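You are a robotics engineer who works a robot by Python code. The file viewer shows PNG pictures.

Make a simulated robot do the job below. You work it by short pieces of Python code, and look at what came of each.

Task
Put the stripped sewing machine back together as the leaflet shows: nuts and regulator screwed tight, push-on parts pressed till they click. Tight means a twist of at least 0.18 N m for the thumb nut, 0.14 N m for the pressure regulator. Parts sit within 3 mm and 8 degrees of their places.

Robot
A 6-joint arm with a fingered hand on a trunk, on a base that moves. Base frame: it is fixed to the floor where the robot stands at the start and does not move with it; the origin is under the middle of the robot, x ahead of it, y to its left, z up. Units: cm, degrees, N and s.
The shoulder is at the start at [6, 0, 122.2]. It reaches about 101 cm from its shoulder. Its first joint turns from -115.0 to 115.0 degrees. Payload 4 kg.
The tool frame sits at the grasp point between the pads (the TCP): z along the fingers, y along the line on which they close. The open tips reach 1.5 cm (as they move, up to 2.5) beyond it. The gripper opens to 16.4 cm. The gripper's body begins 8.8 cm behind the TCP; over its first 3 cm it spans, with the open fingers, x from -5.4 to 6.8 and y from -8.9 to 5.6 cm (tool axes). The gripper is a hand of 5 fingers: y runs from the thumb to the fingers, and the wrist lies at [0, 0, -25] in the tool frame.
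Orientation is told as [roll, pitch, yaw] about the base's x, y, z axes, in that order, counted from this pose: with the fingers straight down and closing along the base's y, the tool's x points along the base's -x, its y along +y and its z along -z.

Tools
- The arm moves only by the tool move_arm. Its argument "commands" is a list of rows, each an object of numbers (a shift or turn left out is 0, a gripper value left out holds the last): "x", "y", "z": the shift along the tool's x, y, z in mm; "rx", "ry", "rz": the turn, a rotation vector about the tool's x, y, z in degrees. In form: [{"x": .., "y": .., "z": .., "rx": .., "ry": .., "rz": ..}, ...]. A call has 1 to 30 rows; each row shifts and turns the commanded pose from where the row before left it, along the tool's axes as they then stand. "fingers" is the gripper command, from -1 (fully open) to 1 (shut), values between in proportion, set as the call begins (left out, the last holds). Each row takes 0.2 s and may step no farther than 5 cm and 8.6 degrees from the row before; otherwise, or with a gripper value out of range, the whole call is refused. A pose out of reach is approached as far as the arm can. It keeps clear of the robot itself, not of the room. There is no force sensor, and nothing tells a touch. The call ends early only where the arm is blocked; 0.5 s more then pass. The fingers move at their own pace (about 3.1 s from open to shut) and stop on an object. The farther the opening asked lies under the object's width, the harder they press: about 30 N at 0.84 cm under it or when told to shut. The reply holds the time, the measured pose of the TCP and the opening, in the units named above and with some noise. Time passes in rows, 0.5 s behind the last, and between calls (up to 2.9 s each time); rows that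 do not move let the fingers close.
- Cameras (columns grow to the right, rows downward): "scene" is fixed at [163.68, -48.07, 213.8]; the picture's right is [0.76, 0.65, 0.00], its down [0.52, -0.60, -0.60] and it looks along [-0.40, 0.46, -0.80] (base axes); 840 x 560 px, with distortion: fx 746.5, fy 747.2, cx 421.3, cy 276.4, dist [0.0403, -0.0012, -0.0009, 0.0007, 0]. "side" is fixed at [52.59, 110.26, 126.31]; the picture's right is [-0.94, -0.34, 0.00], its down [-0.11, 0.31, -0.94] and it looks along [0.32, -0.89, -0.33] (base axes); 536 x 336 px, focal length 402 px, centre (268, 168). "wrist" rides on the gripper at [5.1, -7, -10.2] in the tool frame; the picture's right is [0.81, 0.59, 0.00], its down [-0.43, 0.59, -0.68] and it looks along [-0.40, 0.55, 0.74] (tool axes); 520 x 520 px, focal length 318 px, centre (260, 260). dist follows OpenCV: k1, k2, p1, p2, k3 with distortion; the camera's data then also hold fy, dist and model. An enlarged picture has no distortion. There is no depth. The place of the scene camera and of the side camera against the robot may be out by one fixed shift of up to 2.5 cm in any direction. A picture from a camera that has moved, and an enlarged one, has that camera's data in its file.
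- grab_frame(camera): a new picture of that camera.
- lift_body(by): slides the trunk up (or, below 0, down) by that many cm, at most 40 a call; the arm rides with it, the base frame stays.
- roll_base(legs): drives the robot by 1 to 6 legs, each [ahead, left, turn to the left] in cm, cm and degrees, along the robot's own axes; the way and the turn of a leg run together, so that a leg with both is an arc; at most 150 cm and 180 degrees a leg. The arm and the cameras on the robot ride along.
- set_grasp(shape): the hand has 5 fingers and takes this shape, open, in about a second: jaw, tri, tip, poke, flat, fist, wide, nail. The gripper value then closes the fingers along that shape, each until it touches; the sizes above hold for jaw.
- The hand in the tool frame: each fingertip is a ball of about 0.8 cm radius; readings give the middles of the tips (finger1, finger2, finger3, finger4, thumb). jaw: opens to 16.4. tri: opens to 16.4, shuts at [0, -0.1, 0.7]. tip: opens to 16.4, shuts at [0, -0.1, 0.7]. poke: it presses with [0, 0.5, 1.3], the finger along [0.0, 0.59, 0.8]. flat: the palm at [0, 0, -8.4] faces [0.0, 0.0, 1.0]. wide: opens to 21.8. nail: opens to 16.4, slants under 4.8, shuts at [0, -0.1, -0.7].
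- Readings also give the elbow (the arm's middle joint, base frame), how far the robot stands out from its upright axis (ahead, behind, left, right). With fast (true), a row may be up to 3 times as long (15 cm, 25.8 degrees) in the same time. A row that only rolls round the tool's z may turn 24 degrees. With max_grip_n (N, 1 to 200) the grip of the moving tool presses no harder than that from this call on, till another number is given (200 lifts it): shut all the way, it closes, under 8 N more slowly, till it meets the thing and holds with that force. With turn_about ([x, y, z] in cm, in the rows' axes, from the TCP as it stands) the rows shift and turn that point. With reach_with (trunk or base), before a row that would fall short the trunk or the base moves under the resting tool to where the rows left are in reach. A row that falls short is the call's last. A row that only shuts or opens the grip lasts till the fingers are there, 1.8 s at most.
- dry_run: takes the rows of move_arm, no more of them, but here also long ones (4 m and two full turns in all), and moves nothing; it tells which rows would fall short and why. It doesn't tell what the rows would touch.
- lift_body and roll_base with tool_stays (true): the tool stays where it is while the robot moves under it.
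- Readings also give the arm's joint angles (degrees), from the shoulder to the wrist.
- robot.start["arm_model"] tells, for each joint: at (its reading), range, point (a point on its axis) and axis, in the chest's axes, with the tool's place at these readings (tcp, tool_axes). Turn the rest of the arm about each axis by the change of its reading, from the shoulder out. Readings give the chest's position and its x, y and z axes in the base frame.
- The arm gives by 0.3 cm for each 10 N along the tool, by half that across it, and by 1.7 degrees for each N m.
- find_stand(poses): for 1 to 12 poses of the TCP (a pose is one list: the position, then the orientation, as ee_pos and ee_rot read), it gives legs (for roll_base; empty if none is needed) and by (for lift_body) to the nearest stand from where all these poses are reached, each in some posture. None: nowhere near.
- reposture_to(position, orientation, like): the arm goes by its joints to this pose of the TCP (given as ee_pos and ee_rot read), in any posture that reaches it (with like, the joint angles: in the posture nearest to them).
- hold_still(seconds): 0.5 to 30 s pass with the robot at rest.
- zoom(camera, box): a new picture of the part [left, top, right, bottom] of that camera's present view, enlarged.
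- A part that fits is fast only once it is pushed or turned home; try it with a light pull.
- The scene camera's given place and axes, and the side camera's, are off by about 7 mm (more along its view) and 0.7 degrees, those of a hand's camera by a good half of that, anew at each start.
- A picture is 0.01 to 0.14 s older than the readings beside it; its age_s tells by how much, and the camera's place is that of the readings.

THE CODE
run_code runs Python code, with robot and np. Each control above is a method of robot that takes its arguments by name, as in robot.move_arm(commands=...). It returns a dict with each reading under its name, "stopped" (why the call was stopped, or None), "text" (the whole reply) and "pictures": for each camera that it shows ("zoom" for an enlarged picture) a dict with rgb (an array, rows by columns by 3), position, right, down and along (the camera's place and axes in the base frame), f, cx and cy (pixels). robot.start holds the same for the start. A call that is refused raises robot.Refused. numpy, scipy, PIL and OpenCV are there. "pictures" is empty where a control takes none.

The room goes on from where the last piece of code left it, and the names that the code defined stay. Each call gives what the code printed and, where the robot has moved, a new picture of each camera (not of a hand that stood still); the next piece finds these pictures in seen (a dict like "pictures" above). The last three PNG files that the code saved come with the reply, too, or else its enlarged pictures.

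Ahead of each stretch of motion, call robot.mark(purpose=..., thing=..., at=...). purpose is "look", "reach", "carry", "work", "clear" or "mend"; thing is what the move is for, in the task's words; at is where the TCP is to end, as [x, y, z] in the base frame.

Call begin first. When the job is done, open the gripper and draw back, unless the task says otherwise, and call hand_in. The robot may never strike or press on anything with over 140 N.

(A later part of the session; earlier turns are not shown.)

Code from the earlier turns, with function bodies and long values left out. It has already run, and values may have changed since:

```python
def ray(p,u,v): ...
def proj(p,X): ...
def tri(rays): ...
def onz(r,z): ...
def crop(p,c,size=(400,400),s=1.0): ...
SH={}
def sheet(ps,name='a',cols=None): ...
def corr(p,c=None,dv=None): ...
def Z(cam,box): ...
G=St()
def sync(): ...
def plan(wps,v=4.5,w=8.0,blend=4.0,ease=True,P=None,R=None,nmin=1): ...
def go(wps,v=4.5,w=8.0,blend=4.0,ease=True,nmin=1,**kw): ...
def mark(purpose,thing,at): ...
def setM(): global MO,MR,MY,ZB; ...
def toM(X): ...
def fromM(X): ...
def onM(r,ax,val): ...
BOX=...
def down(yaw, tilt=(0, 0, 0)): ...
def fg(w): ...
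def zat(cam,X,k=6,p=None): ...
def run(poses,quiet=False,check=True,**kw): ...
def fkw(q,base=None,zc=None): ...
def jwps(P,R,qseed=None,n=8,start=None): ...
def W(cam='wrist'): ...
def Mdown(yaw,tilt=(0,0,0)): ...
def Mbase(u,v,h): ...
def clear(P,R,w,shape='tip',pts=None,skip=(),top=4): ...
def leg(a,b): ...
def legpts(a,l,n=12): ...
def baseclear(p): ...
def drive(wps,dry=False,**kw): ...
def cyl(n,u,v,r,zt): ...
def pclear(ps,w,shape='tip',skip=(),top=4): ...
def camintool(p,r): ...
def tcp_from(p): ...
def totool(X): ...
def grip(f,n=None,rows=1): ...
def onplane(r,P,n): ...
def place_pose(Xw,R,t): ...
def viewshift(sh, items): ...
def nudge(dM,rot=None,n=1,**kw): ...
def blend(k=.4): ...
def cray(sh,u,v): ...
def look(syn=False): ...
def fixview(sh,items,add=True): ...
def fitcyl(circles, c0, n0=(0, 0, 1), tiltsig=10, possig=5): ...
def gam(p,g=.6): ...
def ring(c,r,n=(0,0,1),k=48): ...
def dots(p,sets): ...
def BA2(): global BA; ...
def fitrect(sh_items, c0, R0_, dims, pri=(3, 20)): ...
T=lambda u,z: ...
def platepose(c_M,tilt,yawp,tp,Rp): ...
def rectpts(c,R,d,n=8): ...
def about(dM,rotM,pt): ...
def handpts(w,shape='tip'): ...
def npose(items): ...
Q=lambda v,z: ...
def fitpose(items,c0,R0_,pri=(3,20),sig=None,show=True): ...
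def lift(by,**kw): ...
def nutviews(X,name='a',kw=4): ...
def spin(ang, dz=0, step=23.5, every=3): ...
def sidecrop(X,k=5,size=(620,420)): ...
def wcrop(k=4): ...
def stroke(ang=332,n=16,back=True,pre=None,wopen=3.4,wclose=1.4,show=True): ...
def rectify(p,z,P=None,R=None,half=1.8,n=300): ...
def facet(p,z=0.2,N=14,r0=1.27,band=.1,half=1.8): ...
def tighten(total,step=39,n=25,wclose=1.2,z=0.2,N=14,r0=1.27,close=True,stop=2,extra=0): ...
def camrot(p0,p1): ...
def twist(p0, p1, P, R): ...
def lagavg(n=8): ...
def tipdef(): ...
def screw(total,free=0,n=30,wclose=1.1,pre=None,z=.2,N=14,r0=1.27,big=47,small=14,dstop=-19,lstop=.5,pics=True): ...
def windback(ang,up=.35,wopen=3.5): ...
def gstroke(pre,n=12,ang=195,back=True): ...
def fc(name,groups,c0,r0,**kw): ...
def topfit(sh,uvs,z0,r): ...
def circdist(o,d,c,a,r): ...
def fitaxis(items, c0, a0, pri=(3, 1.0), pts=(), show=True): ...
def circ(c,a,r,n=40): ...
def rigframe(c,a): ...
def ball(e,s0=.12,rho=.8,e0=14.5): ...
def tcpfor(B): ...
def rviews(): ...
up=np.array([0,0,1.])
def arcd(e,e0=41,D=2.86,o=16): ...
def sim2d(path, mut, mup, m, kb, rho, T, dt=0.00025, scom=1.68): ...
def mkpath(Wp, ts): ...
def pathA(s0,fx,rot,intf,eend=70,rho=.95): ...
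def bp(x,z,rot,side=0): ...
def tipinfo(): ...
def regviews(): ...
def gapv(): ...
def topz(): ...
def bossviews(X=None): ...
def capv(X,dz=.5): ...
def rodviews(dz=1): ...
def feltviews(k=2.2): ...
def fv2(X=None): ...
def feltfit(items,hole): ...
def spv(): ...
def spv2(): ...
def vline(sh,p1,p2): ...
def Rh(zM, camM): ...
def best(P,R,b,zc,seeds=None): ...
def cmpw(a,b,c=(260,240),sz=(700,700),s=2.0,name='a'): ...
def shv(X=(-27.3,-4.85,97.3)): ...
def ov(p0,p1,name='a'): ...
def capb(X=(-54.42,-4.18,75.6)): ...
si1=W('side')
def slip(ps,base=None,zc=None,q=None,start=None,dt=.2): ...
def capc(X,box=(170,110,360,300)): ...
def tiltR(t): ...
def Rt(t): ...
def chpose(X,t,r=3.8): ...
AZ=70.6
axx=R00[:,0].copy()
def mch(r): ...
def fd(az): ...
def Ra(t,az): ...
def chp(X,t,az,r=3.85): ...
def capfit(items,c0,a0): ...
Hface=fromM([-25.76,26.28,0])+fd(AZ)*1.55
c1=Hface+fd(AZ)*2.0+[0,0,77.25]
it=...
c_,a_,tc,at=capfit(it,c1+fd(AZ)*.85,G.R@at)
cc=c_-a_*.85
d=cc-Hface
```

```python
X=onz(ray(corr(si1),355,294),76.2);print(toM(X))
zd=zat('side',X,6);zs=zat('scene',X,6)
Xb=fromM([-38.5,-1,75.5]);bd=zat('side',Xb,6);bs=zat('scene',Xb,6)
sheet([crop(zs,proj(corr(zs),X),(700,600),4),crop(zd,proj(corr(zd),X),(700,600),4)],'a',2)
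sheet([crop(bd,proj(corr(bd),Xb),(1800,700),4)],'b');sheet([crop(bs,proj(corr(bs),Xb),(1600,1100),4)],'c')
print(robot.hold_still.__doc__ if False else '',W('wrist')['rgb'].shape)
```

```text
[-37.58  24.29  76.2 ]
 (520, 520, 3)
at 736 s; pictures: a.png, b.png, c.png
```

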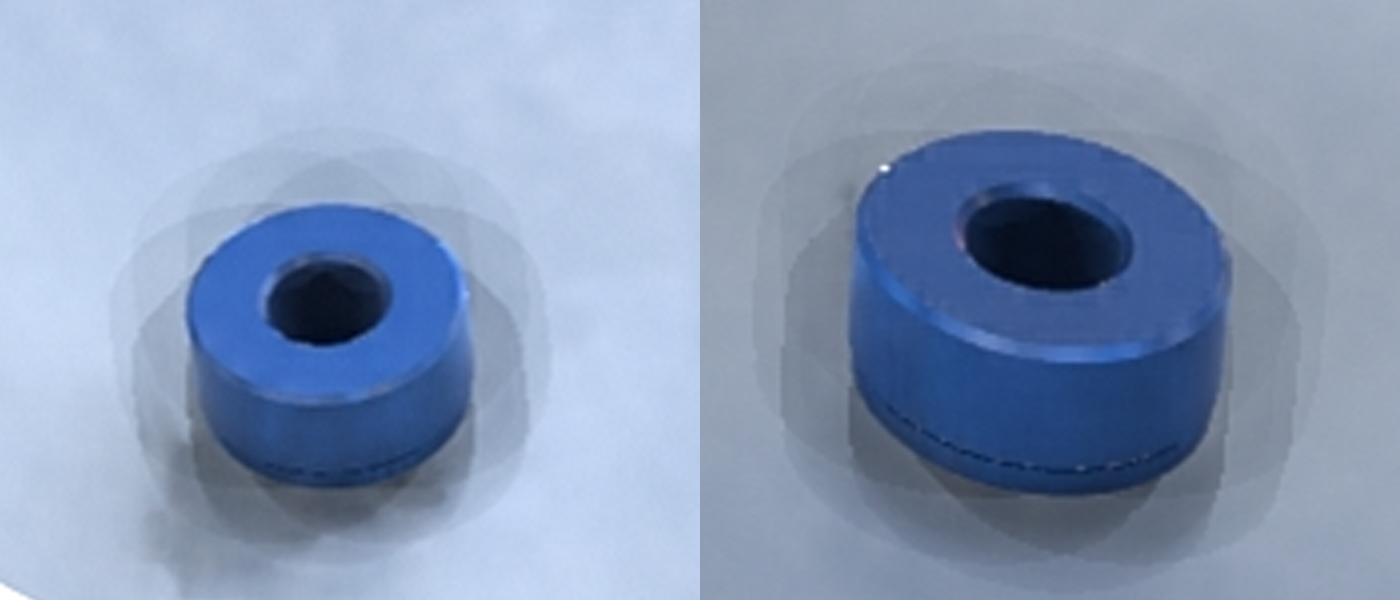

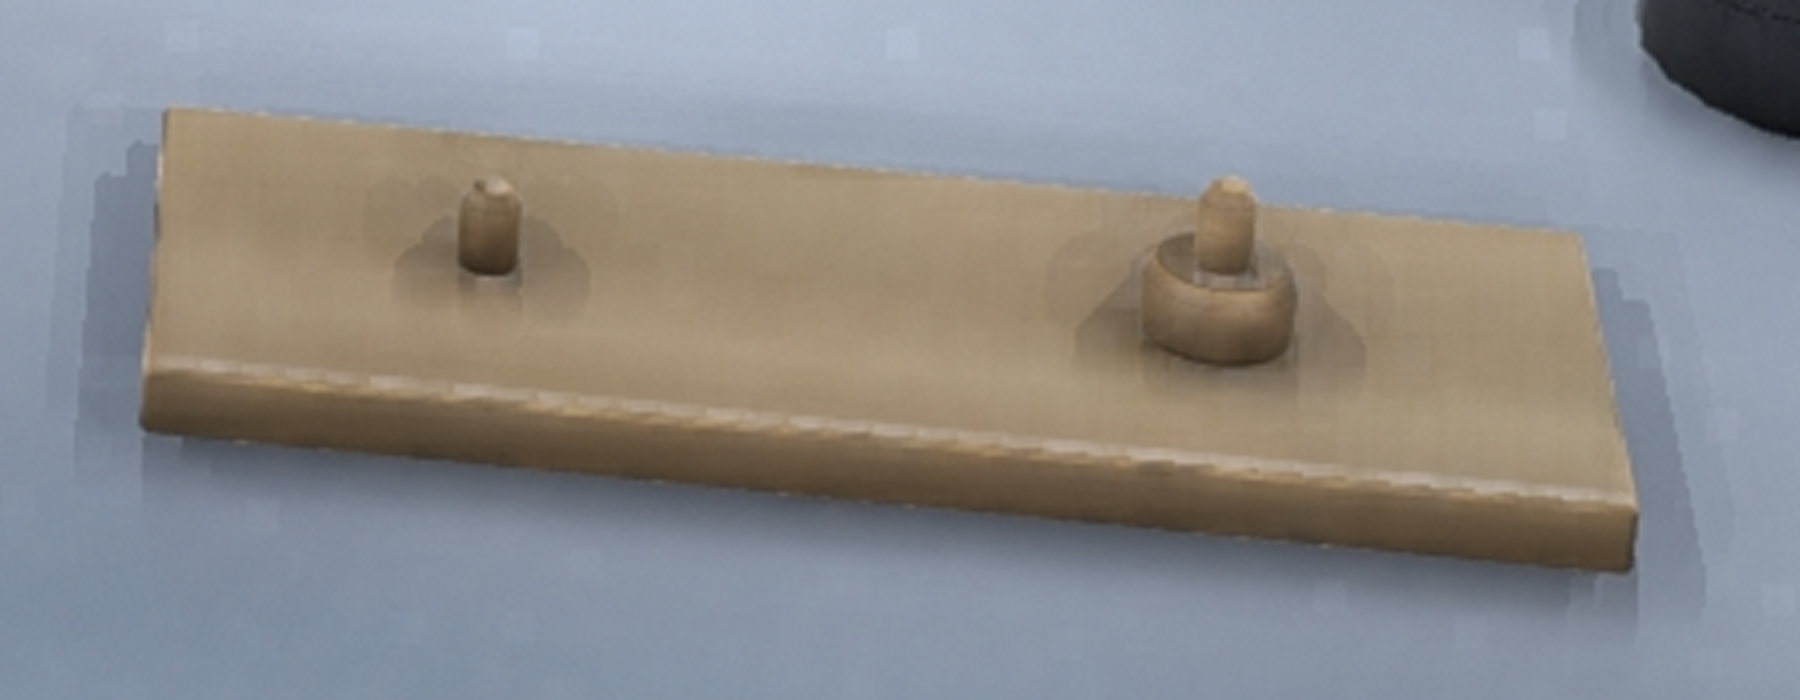

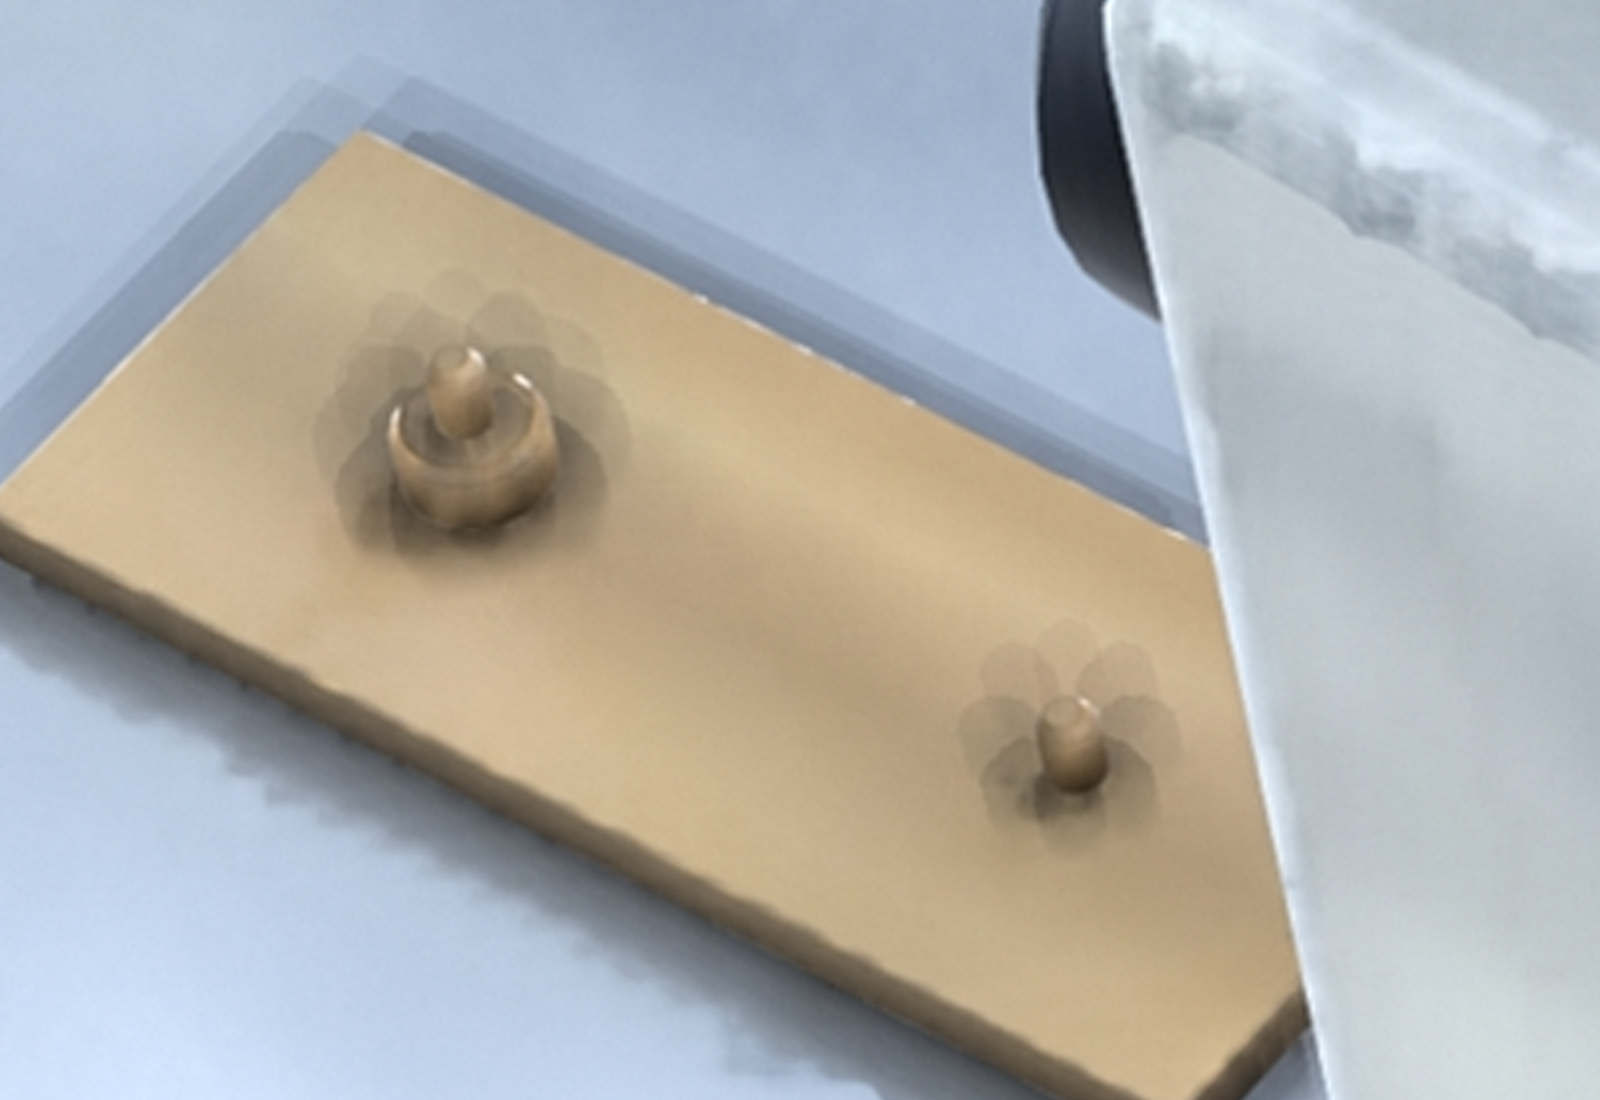

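```python
pc,e=tri([cray('a',328,300),cray('a',1044,238)]);print('cap',toM(pc),e)
p,e=tri([cray('b',1637,505),cray('c',362,129)]);print('corner top',toM(p),e)
print('boss peg top',toM(tri([cray('b',1230,182),cray('c',453,358)])[0]),'small peg top',toM(tri([cray('b',490,184),cray('c',1065,712)])[0]))
for uv in[(362,129),(700,296),(910,402),(1200,545)]: print('scene edge',toM(onz(cray('c',*uv),75.4)))
for uv in[(145,432),(800,494),(1632,573)]: print('side bottom',toM(onz(cray('b',*uv),74.75)))
for uv in[(146,366),(800,426),(1637,505)]: print('side top',onM(cray('b',*uv),1,0.55))
```

```text
cap [-37.51  23.91  76.52] [0.03 0.03]
corner top [-45.83   0.53  75.63] [0.01 0.01]
boss peg top [-41.68  -2.15  77.34] small peg top [-34.19  -1.62  76.53]
scene edge [-46.02   0.65  75.4 ]
scene edge [-41.68   0.97  75.4 ]
scene edge [-39.     1.14  75.4 ]
scene edge [-35.36   1.41  75.4 ]
side bottom [-30.96   1.46  74.75]
side bottom [-37.62   0.96  74.75]
side bottom [-45.88   0.36  74.75]
side top [-30.85   0.55  75.02]
side top [-37.56   0.55  75.31]
side top [-45.83   0.55  75.63]
at 736 s; pictures: none, as the robot has not moved
```

```python
AB=94.1;Rv=Mdown(AB-90);capX=fromM([-37.51,23.91,74.75])
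p0=toM(G.P)
w=[(fromM(p0+[-1.2,-.6,2.6]),Ra(-11,75)),(capX+MR@np.array([3,1.6,6.3]),Ra(-1,91)),(capX+[0,0,5.2],Rv),(capX+[0,0,2.0],Rv)]
ps=plan(w,v=3.5,w=8,blend=2)
BOX['bluecap']=([-39.0,22.4,74.7],[-36.0,25.4,76.5])
pclear(ps,5.4,'jaw',top=5)
mark('mend','blue cap',w[-1][0])
run(ps,fingers=fg(5.4),max_grip_n=7)
look();capc((-37.5,23.9,75.8),(170,130,360,320))
```

```text
8 rows, ikerr 0.00 q end [ -8.  47.   0. 104.  -0.  29.  53.] min [-26.  43.   0.  86. -19.  29.  53.] max [ -8.  53.   0. 105.  -0.  43. 107.] [(0.37, 'table', 'f1', 7), (0.37, 'table', 'f2', 7), (0.37, 'table', 'f3', 7), (0.37, 'table', 'f4', 7), (0.37, 'table', 'thumb', 7)]
t 738.4 pos [59.64 42.37 76.66] rot [0.0, -0.1, -170.8] w 5.31 err [-0.09  0.15 -0.09] [-0.02  0.1  -0.1 ] q [-8.3, 46.6, 0.0, 104.7, -0.1, 28.7, 53.8] stop None
  true M [-37.76  24.03  76.61] z-axis [-0.001, -0.0, -1.0] yaw 3.9 dev [-0.25  0.12 -0.14] [-0.01  0.09 -0.2 ] w 5.31
[[3.33, -1.16, 0.56], [2.11, 2.79, 0.65], [-2.04, 2.76, 0.67], [-3.27, -1.13, 0.64], [0.04, -3.51, 0.66]] [59.64, 42.37, 76.66]
at 738 s; pictures: scene, wrist, side, a.png, b.png
```

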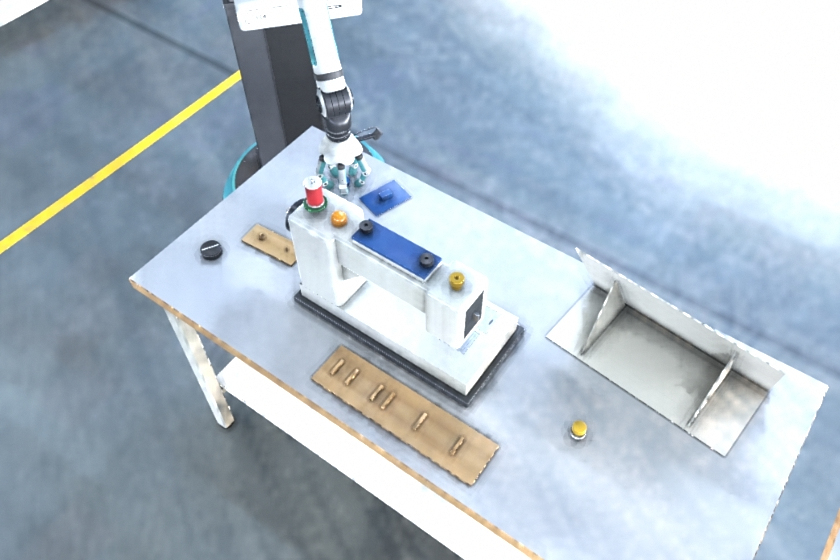

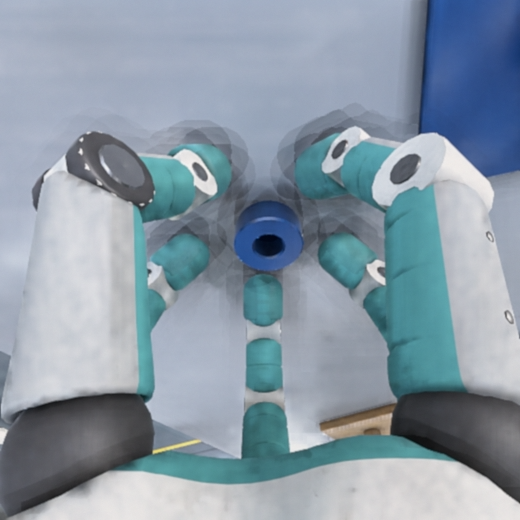

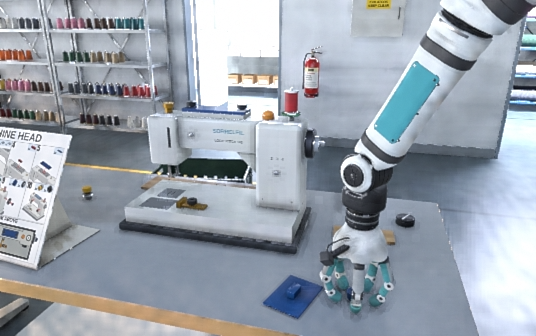

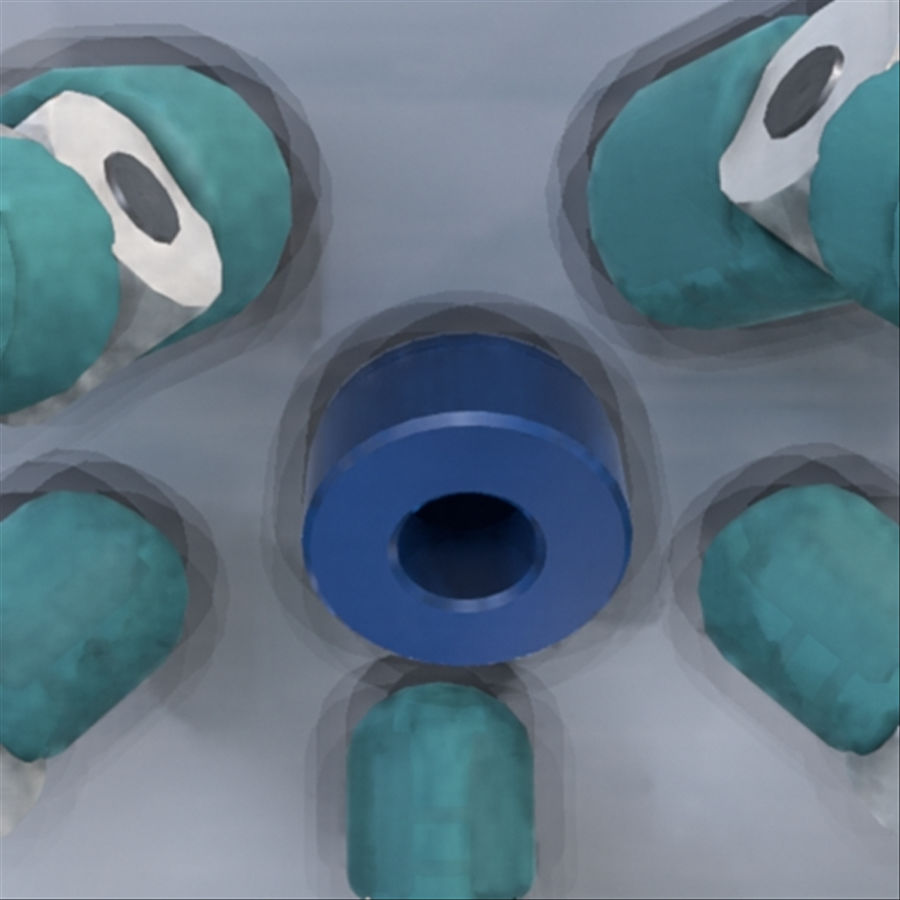

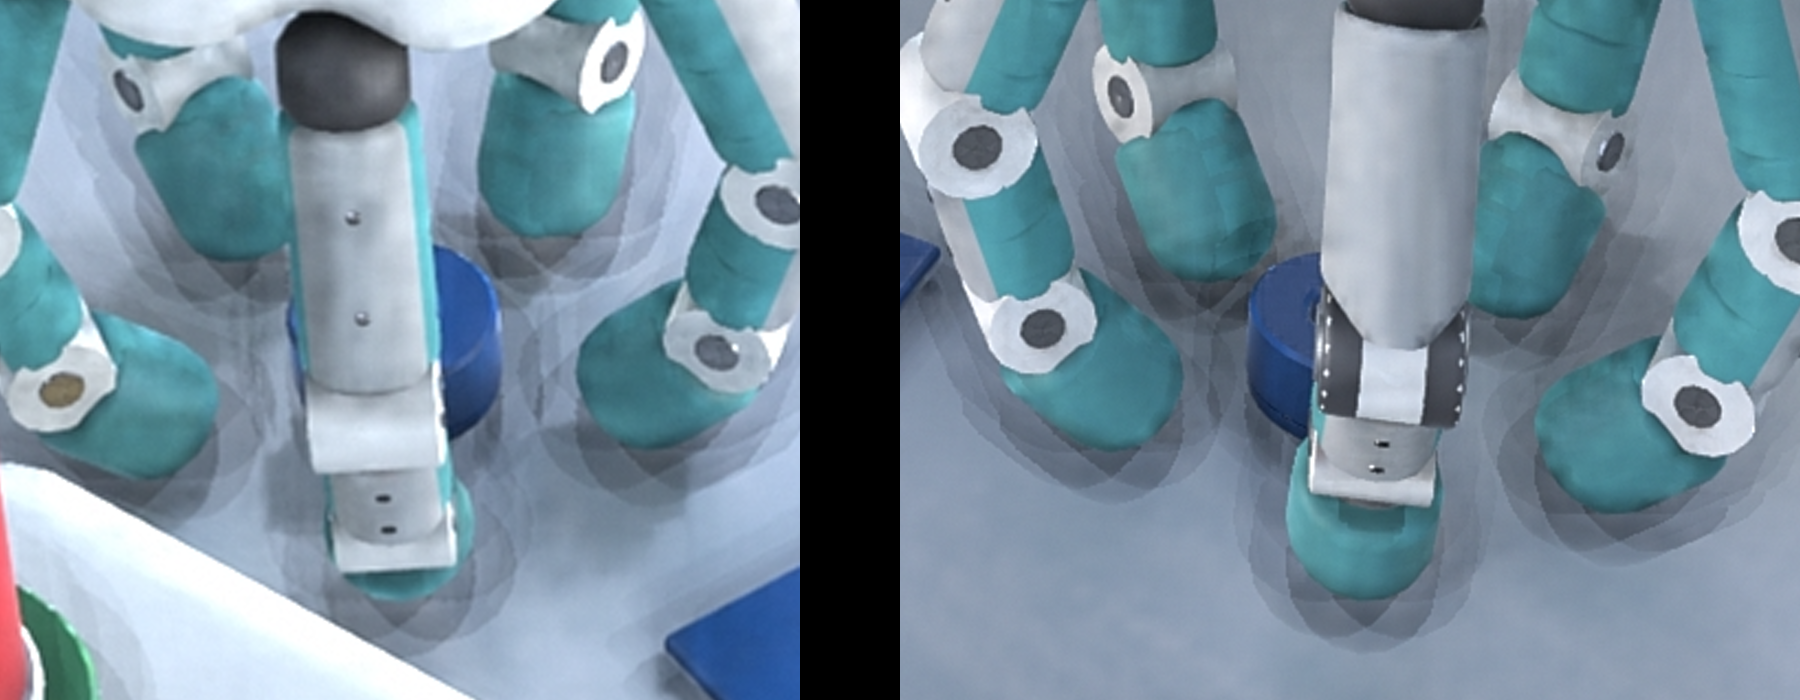

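```python
E=fromM([-37.95,1.02,75.55]);nb=-fd(AB);axb=Rv[:,0]
go([(G.P+G.R@np.array([.15,.12,0]),G.R)],ease=False,quiet=True)
grip(1,7,rows=2)
look();G.zref=crop(Z('wrist',[170,130,360,320]),(260,260),(900,900),900/520)
Pt=E-nb*4.1;Pt[2]=G.P[2];P0=G.P.copy()
ps=plan([(P0+(Pt-P0)*.06+[0,0,.5],Rv),(P0+(Pt-P0)*.94+[0,0,.5],Rv),(Pt+[0,0,.03],Rv)],v=1.8,blend=1)
BOX.pop('bluecap');pclear(ps,3,'jaw',top=3);print(slip(ps)*.019)
mark('mend','blue cap',Pt)
run(ps)
look();capc(toM(Pt)-[0,0,1],(170,130,360,320));ov(G.zref,SH['a'][0][0],'c')
```

```text
w 2.25 [[1.89, -0.64, 0.62], [1.44, 1.84, 0.72], [-1.2, 1.71, 0.66], [-1.83, -0.59, 0.6], [0.01, -1.8, 0.71]] None 740.8
  true M [-37.41  24.    76.7 ] z-axis [-0.002, -0.001, -1.0] yaw 3.9 dev [-0.05  0.19 -0.05] [-0.03  0.09 -0.22] w 2.25
12 rows, ikerr 0.00 q end [ 7. 60.  0. 77. -0. 43. 39.] min [-7. 47.  0. 77. -0. 30. 39.] max [  7.  60.   0. 103.  -0.  43.  53.] [(0.4, 'table', 'f1', 11), (0.4, 'table', 'f2', 11), (0.4, 'table', 'f3', 11)]
[0.08 0.01 0.01]
t 743.7 pos [60.7  23.44 76.8 ] rot [0.0, -0.1, -170.8] w 1.98 err [-0.    0.01  0.02] [-0.02  0.1  -0.1 ] q [6.7, 59.3, 0.0, 77.4, 0.0, 43.2, 38.7] stop None
  true M [-38.27   5.09  76.67] z-axis [-0.001, 0.002, -1.0] yaw 4.0 dev [-0.03 -0.02 -0.11] [ 0.09  0.05 -0.13] w 1.98
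[[1.89, -0.64, 0.62], [1.41, 1.77, 0.79], [-1.28, 1.78, 0.61], [-1.67, -0.62, 0.78], [0.03, -1.78, 0.81]] [60.7, 23.44, 76.8]
at 744 s; pictures: scene, wrist, side, a.png, b.png, c.png
```

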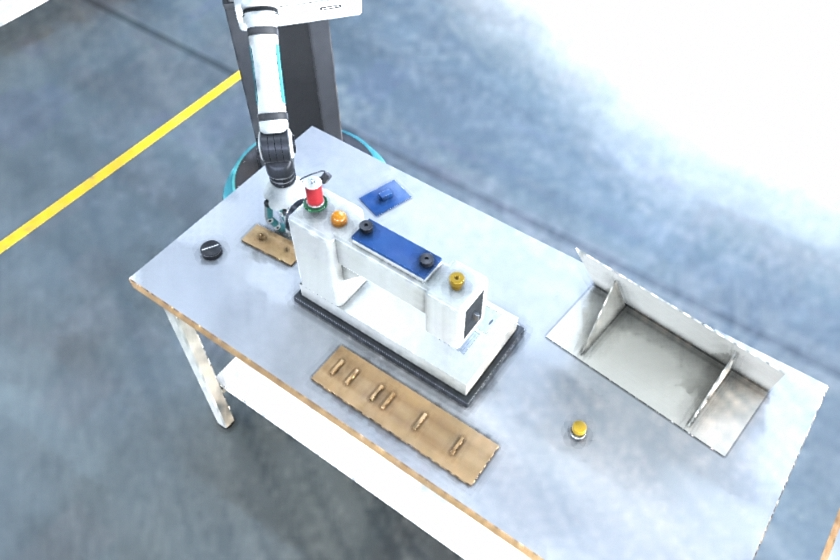

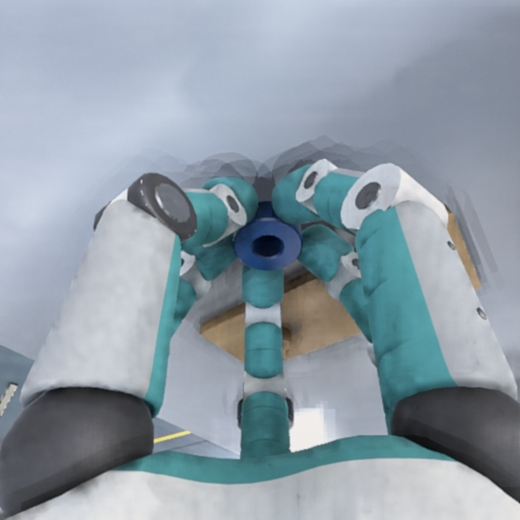

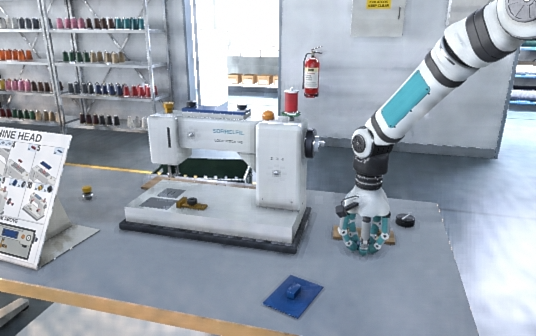

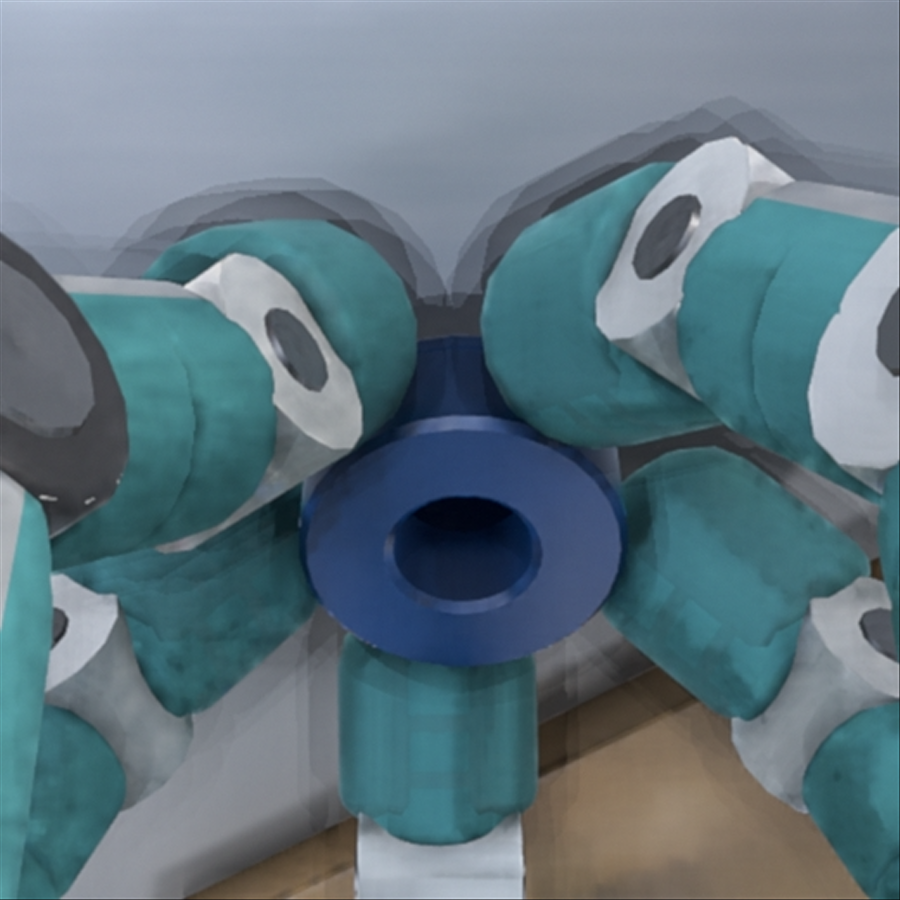

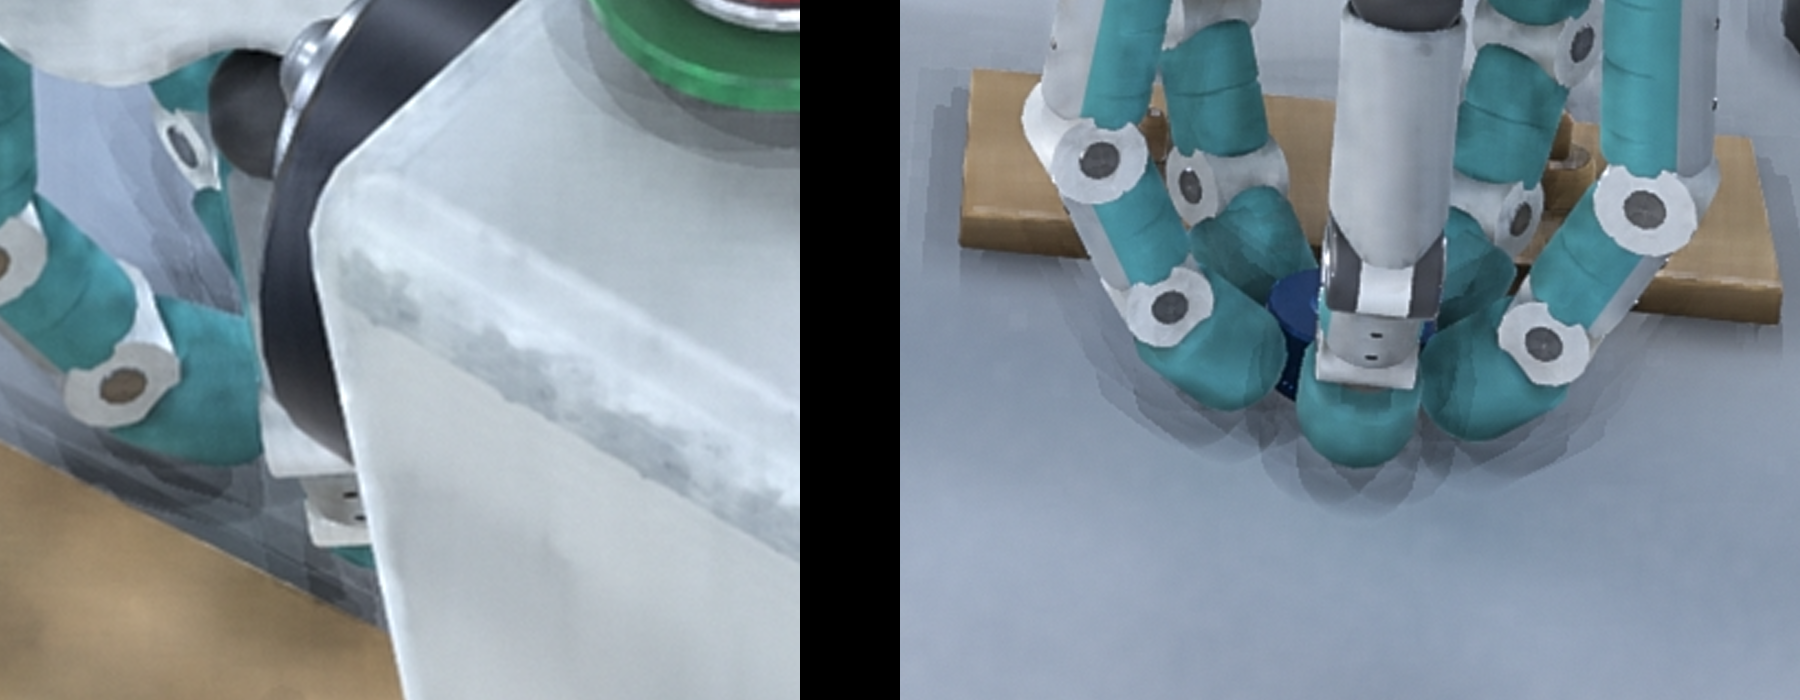

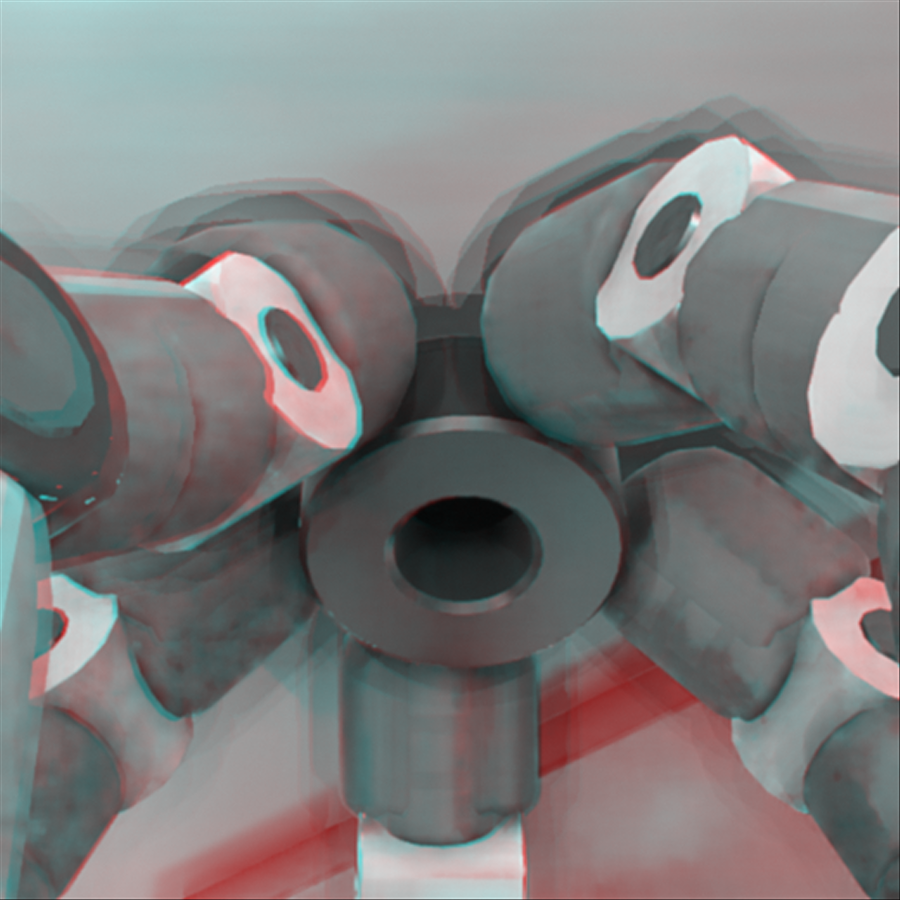

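```python
grip(fg(4.4),rows=2)
look()
zw=Z('wrist',[170,130,360,320]);sheet([crop(zw,(260,260),(900,900),900/520)],'a')
print(G.r['fingertips'])
```

```text
w 4.36 [[2.99, -0.95, 0.64], [1.75, 2.51, 0.72], [-1.78, 2.41, 0.66], [-2.93, -0.82, 0.66], [-0.03, -2.94, 0.71]] None 745.2
  true M [-38.27   5.09  76.69] z-axis [-0.0, 0.001, -1.0] yaw 4.0 dev [-0.03 -0.02 -0.09] [ 0.05  0.02 -0.14] w 4.36
[[2.99, -0.95, 0.64], [1.75, 2.51, 0.72], [-1.78, 2.41, 0.66], [-2.93, -0.82, 0.66], [-0.03, -2.94, 0.71]]
at 745 s; pictures: scene, wrist, side, a.png
```

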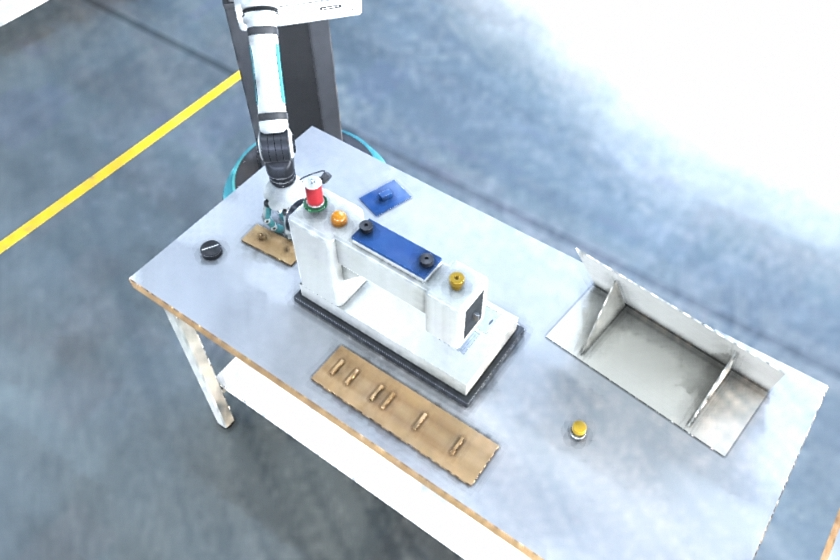

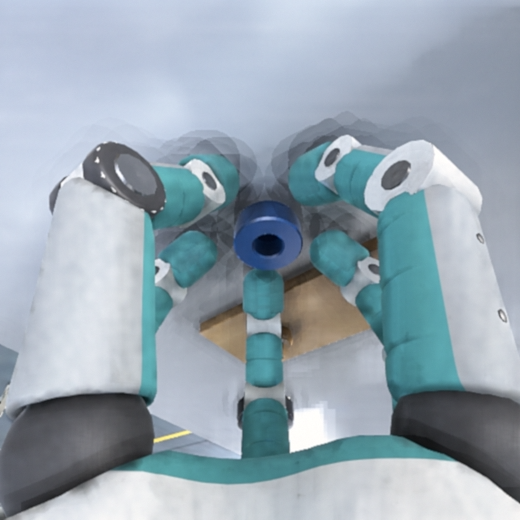

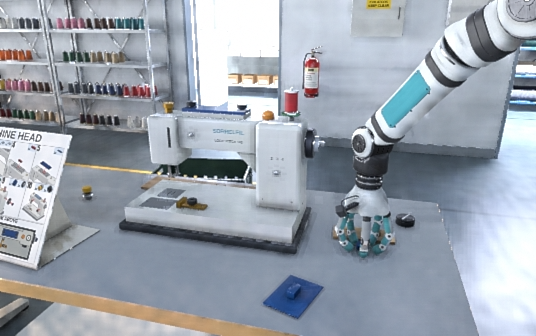

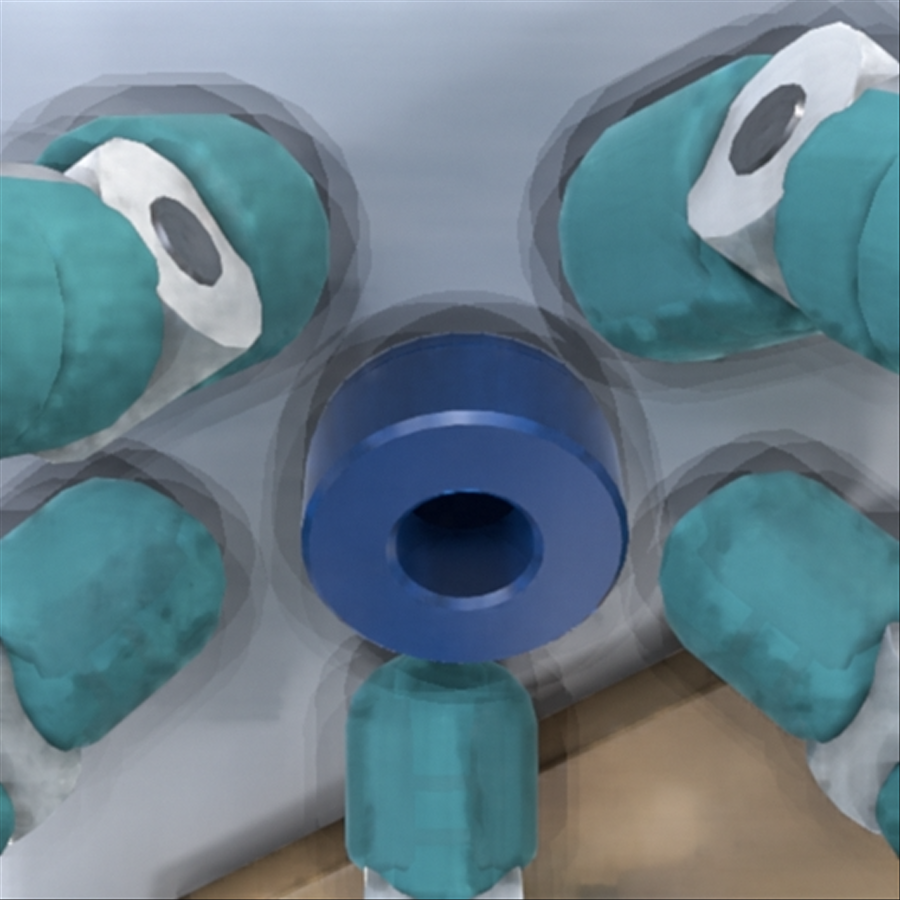

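```python
c1,r1=fc('top',[('a',[(302,540),(628,540),(465,412),(465,662),(345,625),(585,627)])],G.aP-[0,0,.2],1.5,fixz=76.45)
tcap=G.aR.T@(c1-G.aP);print('tool',tcap)
for uv in[(190,897),(340,822),(545,727),(680,655)]: print('edge bottom',(onz(cray('a',*uv),74.75)-E)@nb)
for uv in[(545,773),(725,682)]: print('edge top',(onz(cray('a',*uv),75.55)-E)@nb)
TH=np.array([0,-3.37,.86]);dv=np.array([-.01,-.0,-.09])
lat=(G.P-E)@axb+(tcap[0]+.06);print('lat',lat,'cap x',(c1-E)@nb)
def thp(x,h,t=-15): R=Ra(t,AB);return (E+nb*x+axb*lat+[0,0,h]-R@TH-dv,R)
print('thumb now',(G.P+G.R@TH-E)@nb,(G.P+G.R@TH)[2]-75.55)
ps=plan([thp(-6.75,.55,-13),thp(-4.35,.55)],v=.8,w=6,blend=.3)
BOX['board1']=([-45.9,-5.2,74.7],[-30.9,1.1,75.55]);BOX['peg1']=([-42.4,-2.9,75.5],[-41,-1.45,77.35]);BOX['peg2']=([-34.5,-1.9,75.5],[-33.9,-1.3,76.55]);BOX.pop('felt',None)
pclear(ps,4.4,'jaw',top=5)
mark('mend','blue cap',ps[-1][0])
run(ps,quiet=True)
look();capc(toM(E)+[0,1.5,.5],(150,110,380,340))
```

```text
top [-38.14   4.88  76.49] 1.487 0.031
tool [0.12 0.22 0.2 ]
edge bottom 0.12585797892661896
edge bottom 0.10495717715217033
edge bottom 0.18794532879981157
edge bottom 0.10611889645849525
edge top 0.08279661965389144
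edge top 0.007955617814746019
lat 0.18023397598289567 cap x -3.8625590107666024
thumb now -7.469999999999999 0.37000000000000455
7 rows, ikerr 0.00 q end [  4.  56.   0.  85. -20.  30.  58.] min [  4.  54.   0.  80. -20.  30.  42.] max [ 6. 58.  0. 87. -3. 39. 58.] [(0.48, 'table', 'thumb', 0), (0.6, 'table', 'f1', 0), (0.6, 'table', 'f4', 0), (0.63, 'board1', 'f3', 0), (0.78, 'table', 'f2', 0)]
  true M [-38.07   2.11  77.92] z-axis [0.015, -0.258, -0.966] yaw 4.1 dev [-0.22 -0.23  0.02] [-0.01  0.22 -0.01] w 4.38
[[2.85, -0.84, 0.61], [1.86, 2.35, 0.72], [-1.65, 2.43, 0.67], [-2.93, -0.82, 0.66], [-0.03, -2.94, 0.71]] [61.24, 20.52, 77.92]
at 747 s; pictures: scene, wrist, side, a.png, b.png
```

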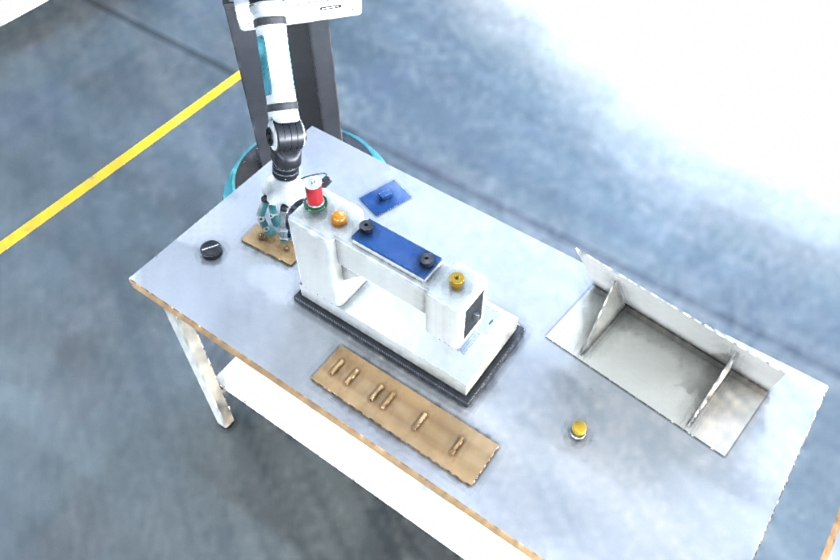

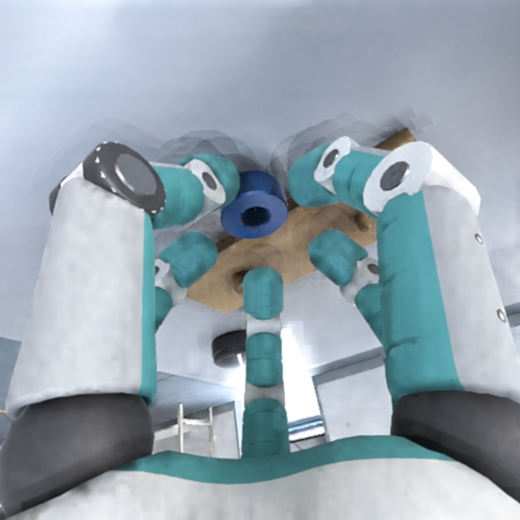

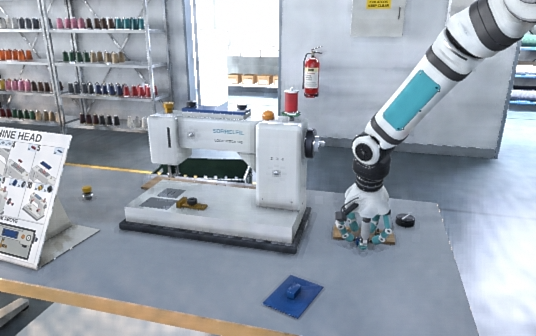

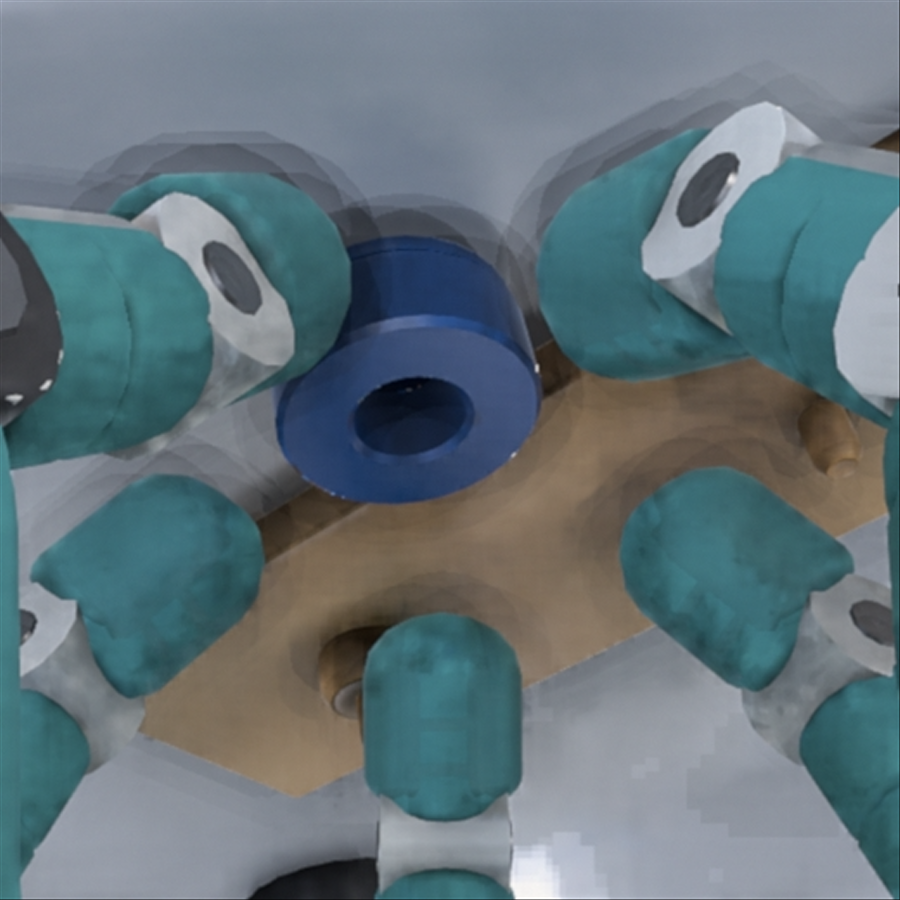

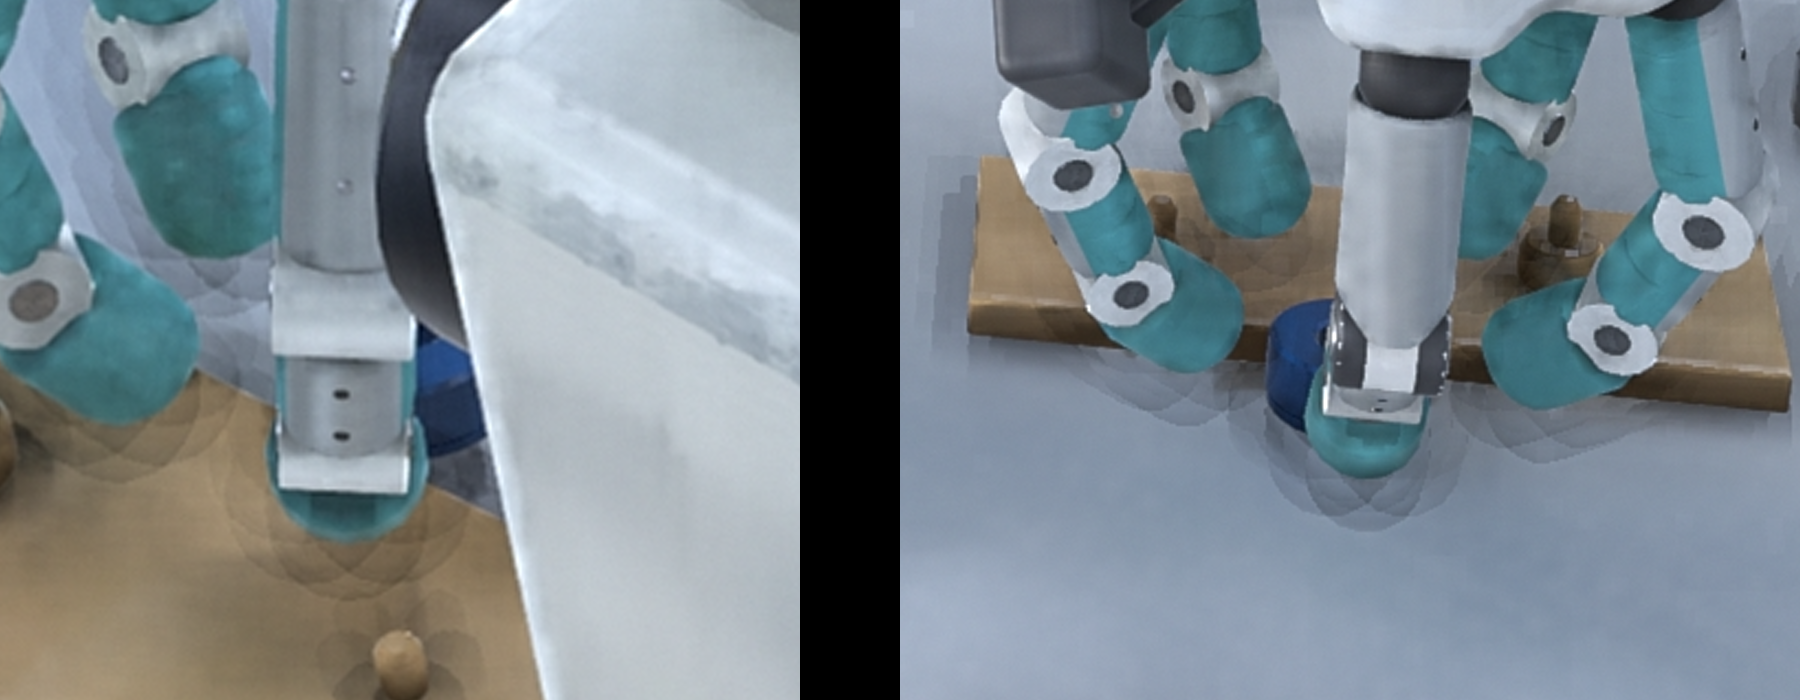

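```python
def rel(X): d=X-E;return np.array([d@nb,d@axb,d[2]]).round(2)
def capE(items,c0,a0=up):
    c_,a_=fitaxis(items,c0,a0,pri=(3,1.),show=True);print('  bore-face centre (x,lat,h)',rel(c_),'tilt fwd %.1f lat %.1f'%(np.degrees(np.arctan2(a_@nb,a_[2])),np.degrees(np.arcsin(a_@axb))));return c_,a_
it=[('a',[(277,420),(541,390),(410,316),(400,503),(330,494),(514,455),(490,337),(320,350)],-.05,1.49),('a',[(380,250),(440,247),(475,257)],-1.1,1.49),('b',[(1280,320),(1325,299)],-.05,1.49)]
c_,a_=capE(it,E-nb*1.7+[0,0,.9])
for uv in[(265,563),(360,507),(545,398),(585,373)]: print('edge top',rel(onz(cray('a',*uv),75.55)))
for uv in[(260,520),(310,488)]: print('edge bottom',rel(onz(cray('a',*uv),74.75)))
print('thumb',rel(G.aP+G.aR@(TH+[-.06,.12,0])))
print('thumb side',rel(tri([cray('b',1365,420),cray('a',255,268)])[0]))
```

```text
axis c [-38.09   2.34  76.34] dir [0.033, 0.013, 0.999] azim 21.3 elev 88.0 res 0.098
  bore-face centre (x,lat,h) [-1.32 -0.04  0.79] tilt fwd -0.6 lat 1.9
edge top [ 0.37 -3.65  0.  ]
edge top [ 0.37 -1.96  0.  ]
edge top [0.36 0.97 0.  ]
edge top [0.34 1.57 0.  ]
edge bottom [ 0.4  -3.69 -0.8 ]
edge bottom [ 0.37 -2.73 -0.8 ]
thumb [-4.02 -0.11  0.7 ]
thumb side [-3.88 -0.08  0.42]
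at 747 s; pictures: none, as the robot has not moved
```

```python
G.zref=SH['a'][0][0]
def arc(al,R=3.9): return thp(-R*np.cos(np.radians(al))-.15,R*np.sin(np.radians(al)))
lat+=.03
ps=[arc(8.2),arc(12),arc(18),arc(24),arc(30),arc(35)]
run(ps,quiet=True,max_grip_n=3)
look();capc(toM(E)+[0,1.5,.5],(150,110,380,340));ov(G.zref,SH['a'][0][0],'c')
```

```text
true M [-37.91   1.31  79.59] z-axis [0.013, -0.26, -0.966] yaw 4.2 dev [-0.16 -0.04  0.01] [-0.09  0.32  0.06] w 4.35
[[2.85, -0.84, 0.61], [1.86, 2.35, 0.72], [-1.65, 2.43, 0.67], [-2.93, -0.82, 0.66], [-0.03, -2.94, 0.71]] [61.42, 19.52, 79.58]
at 749 s; pictures: scene, wrist, side, a.png, b.png, c.png
```

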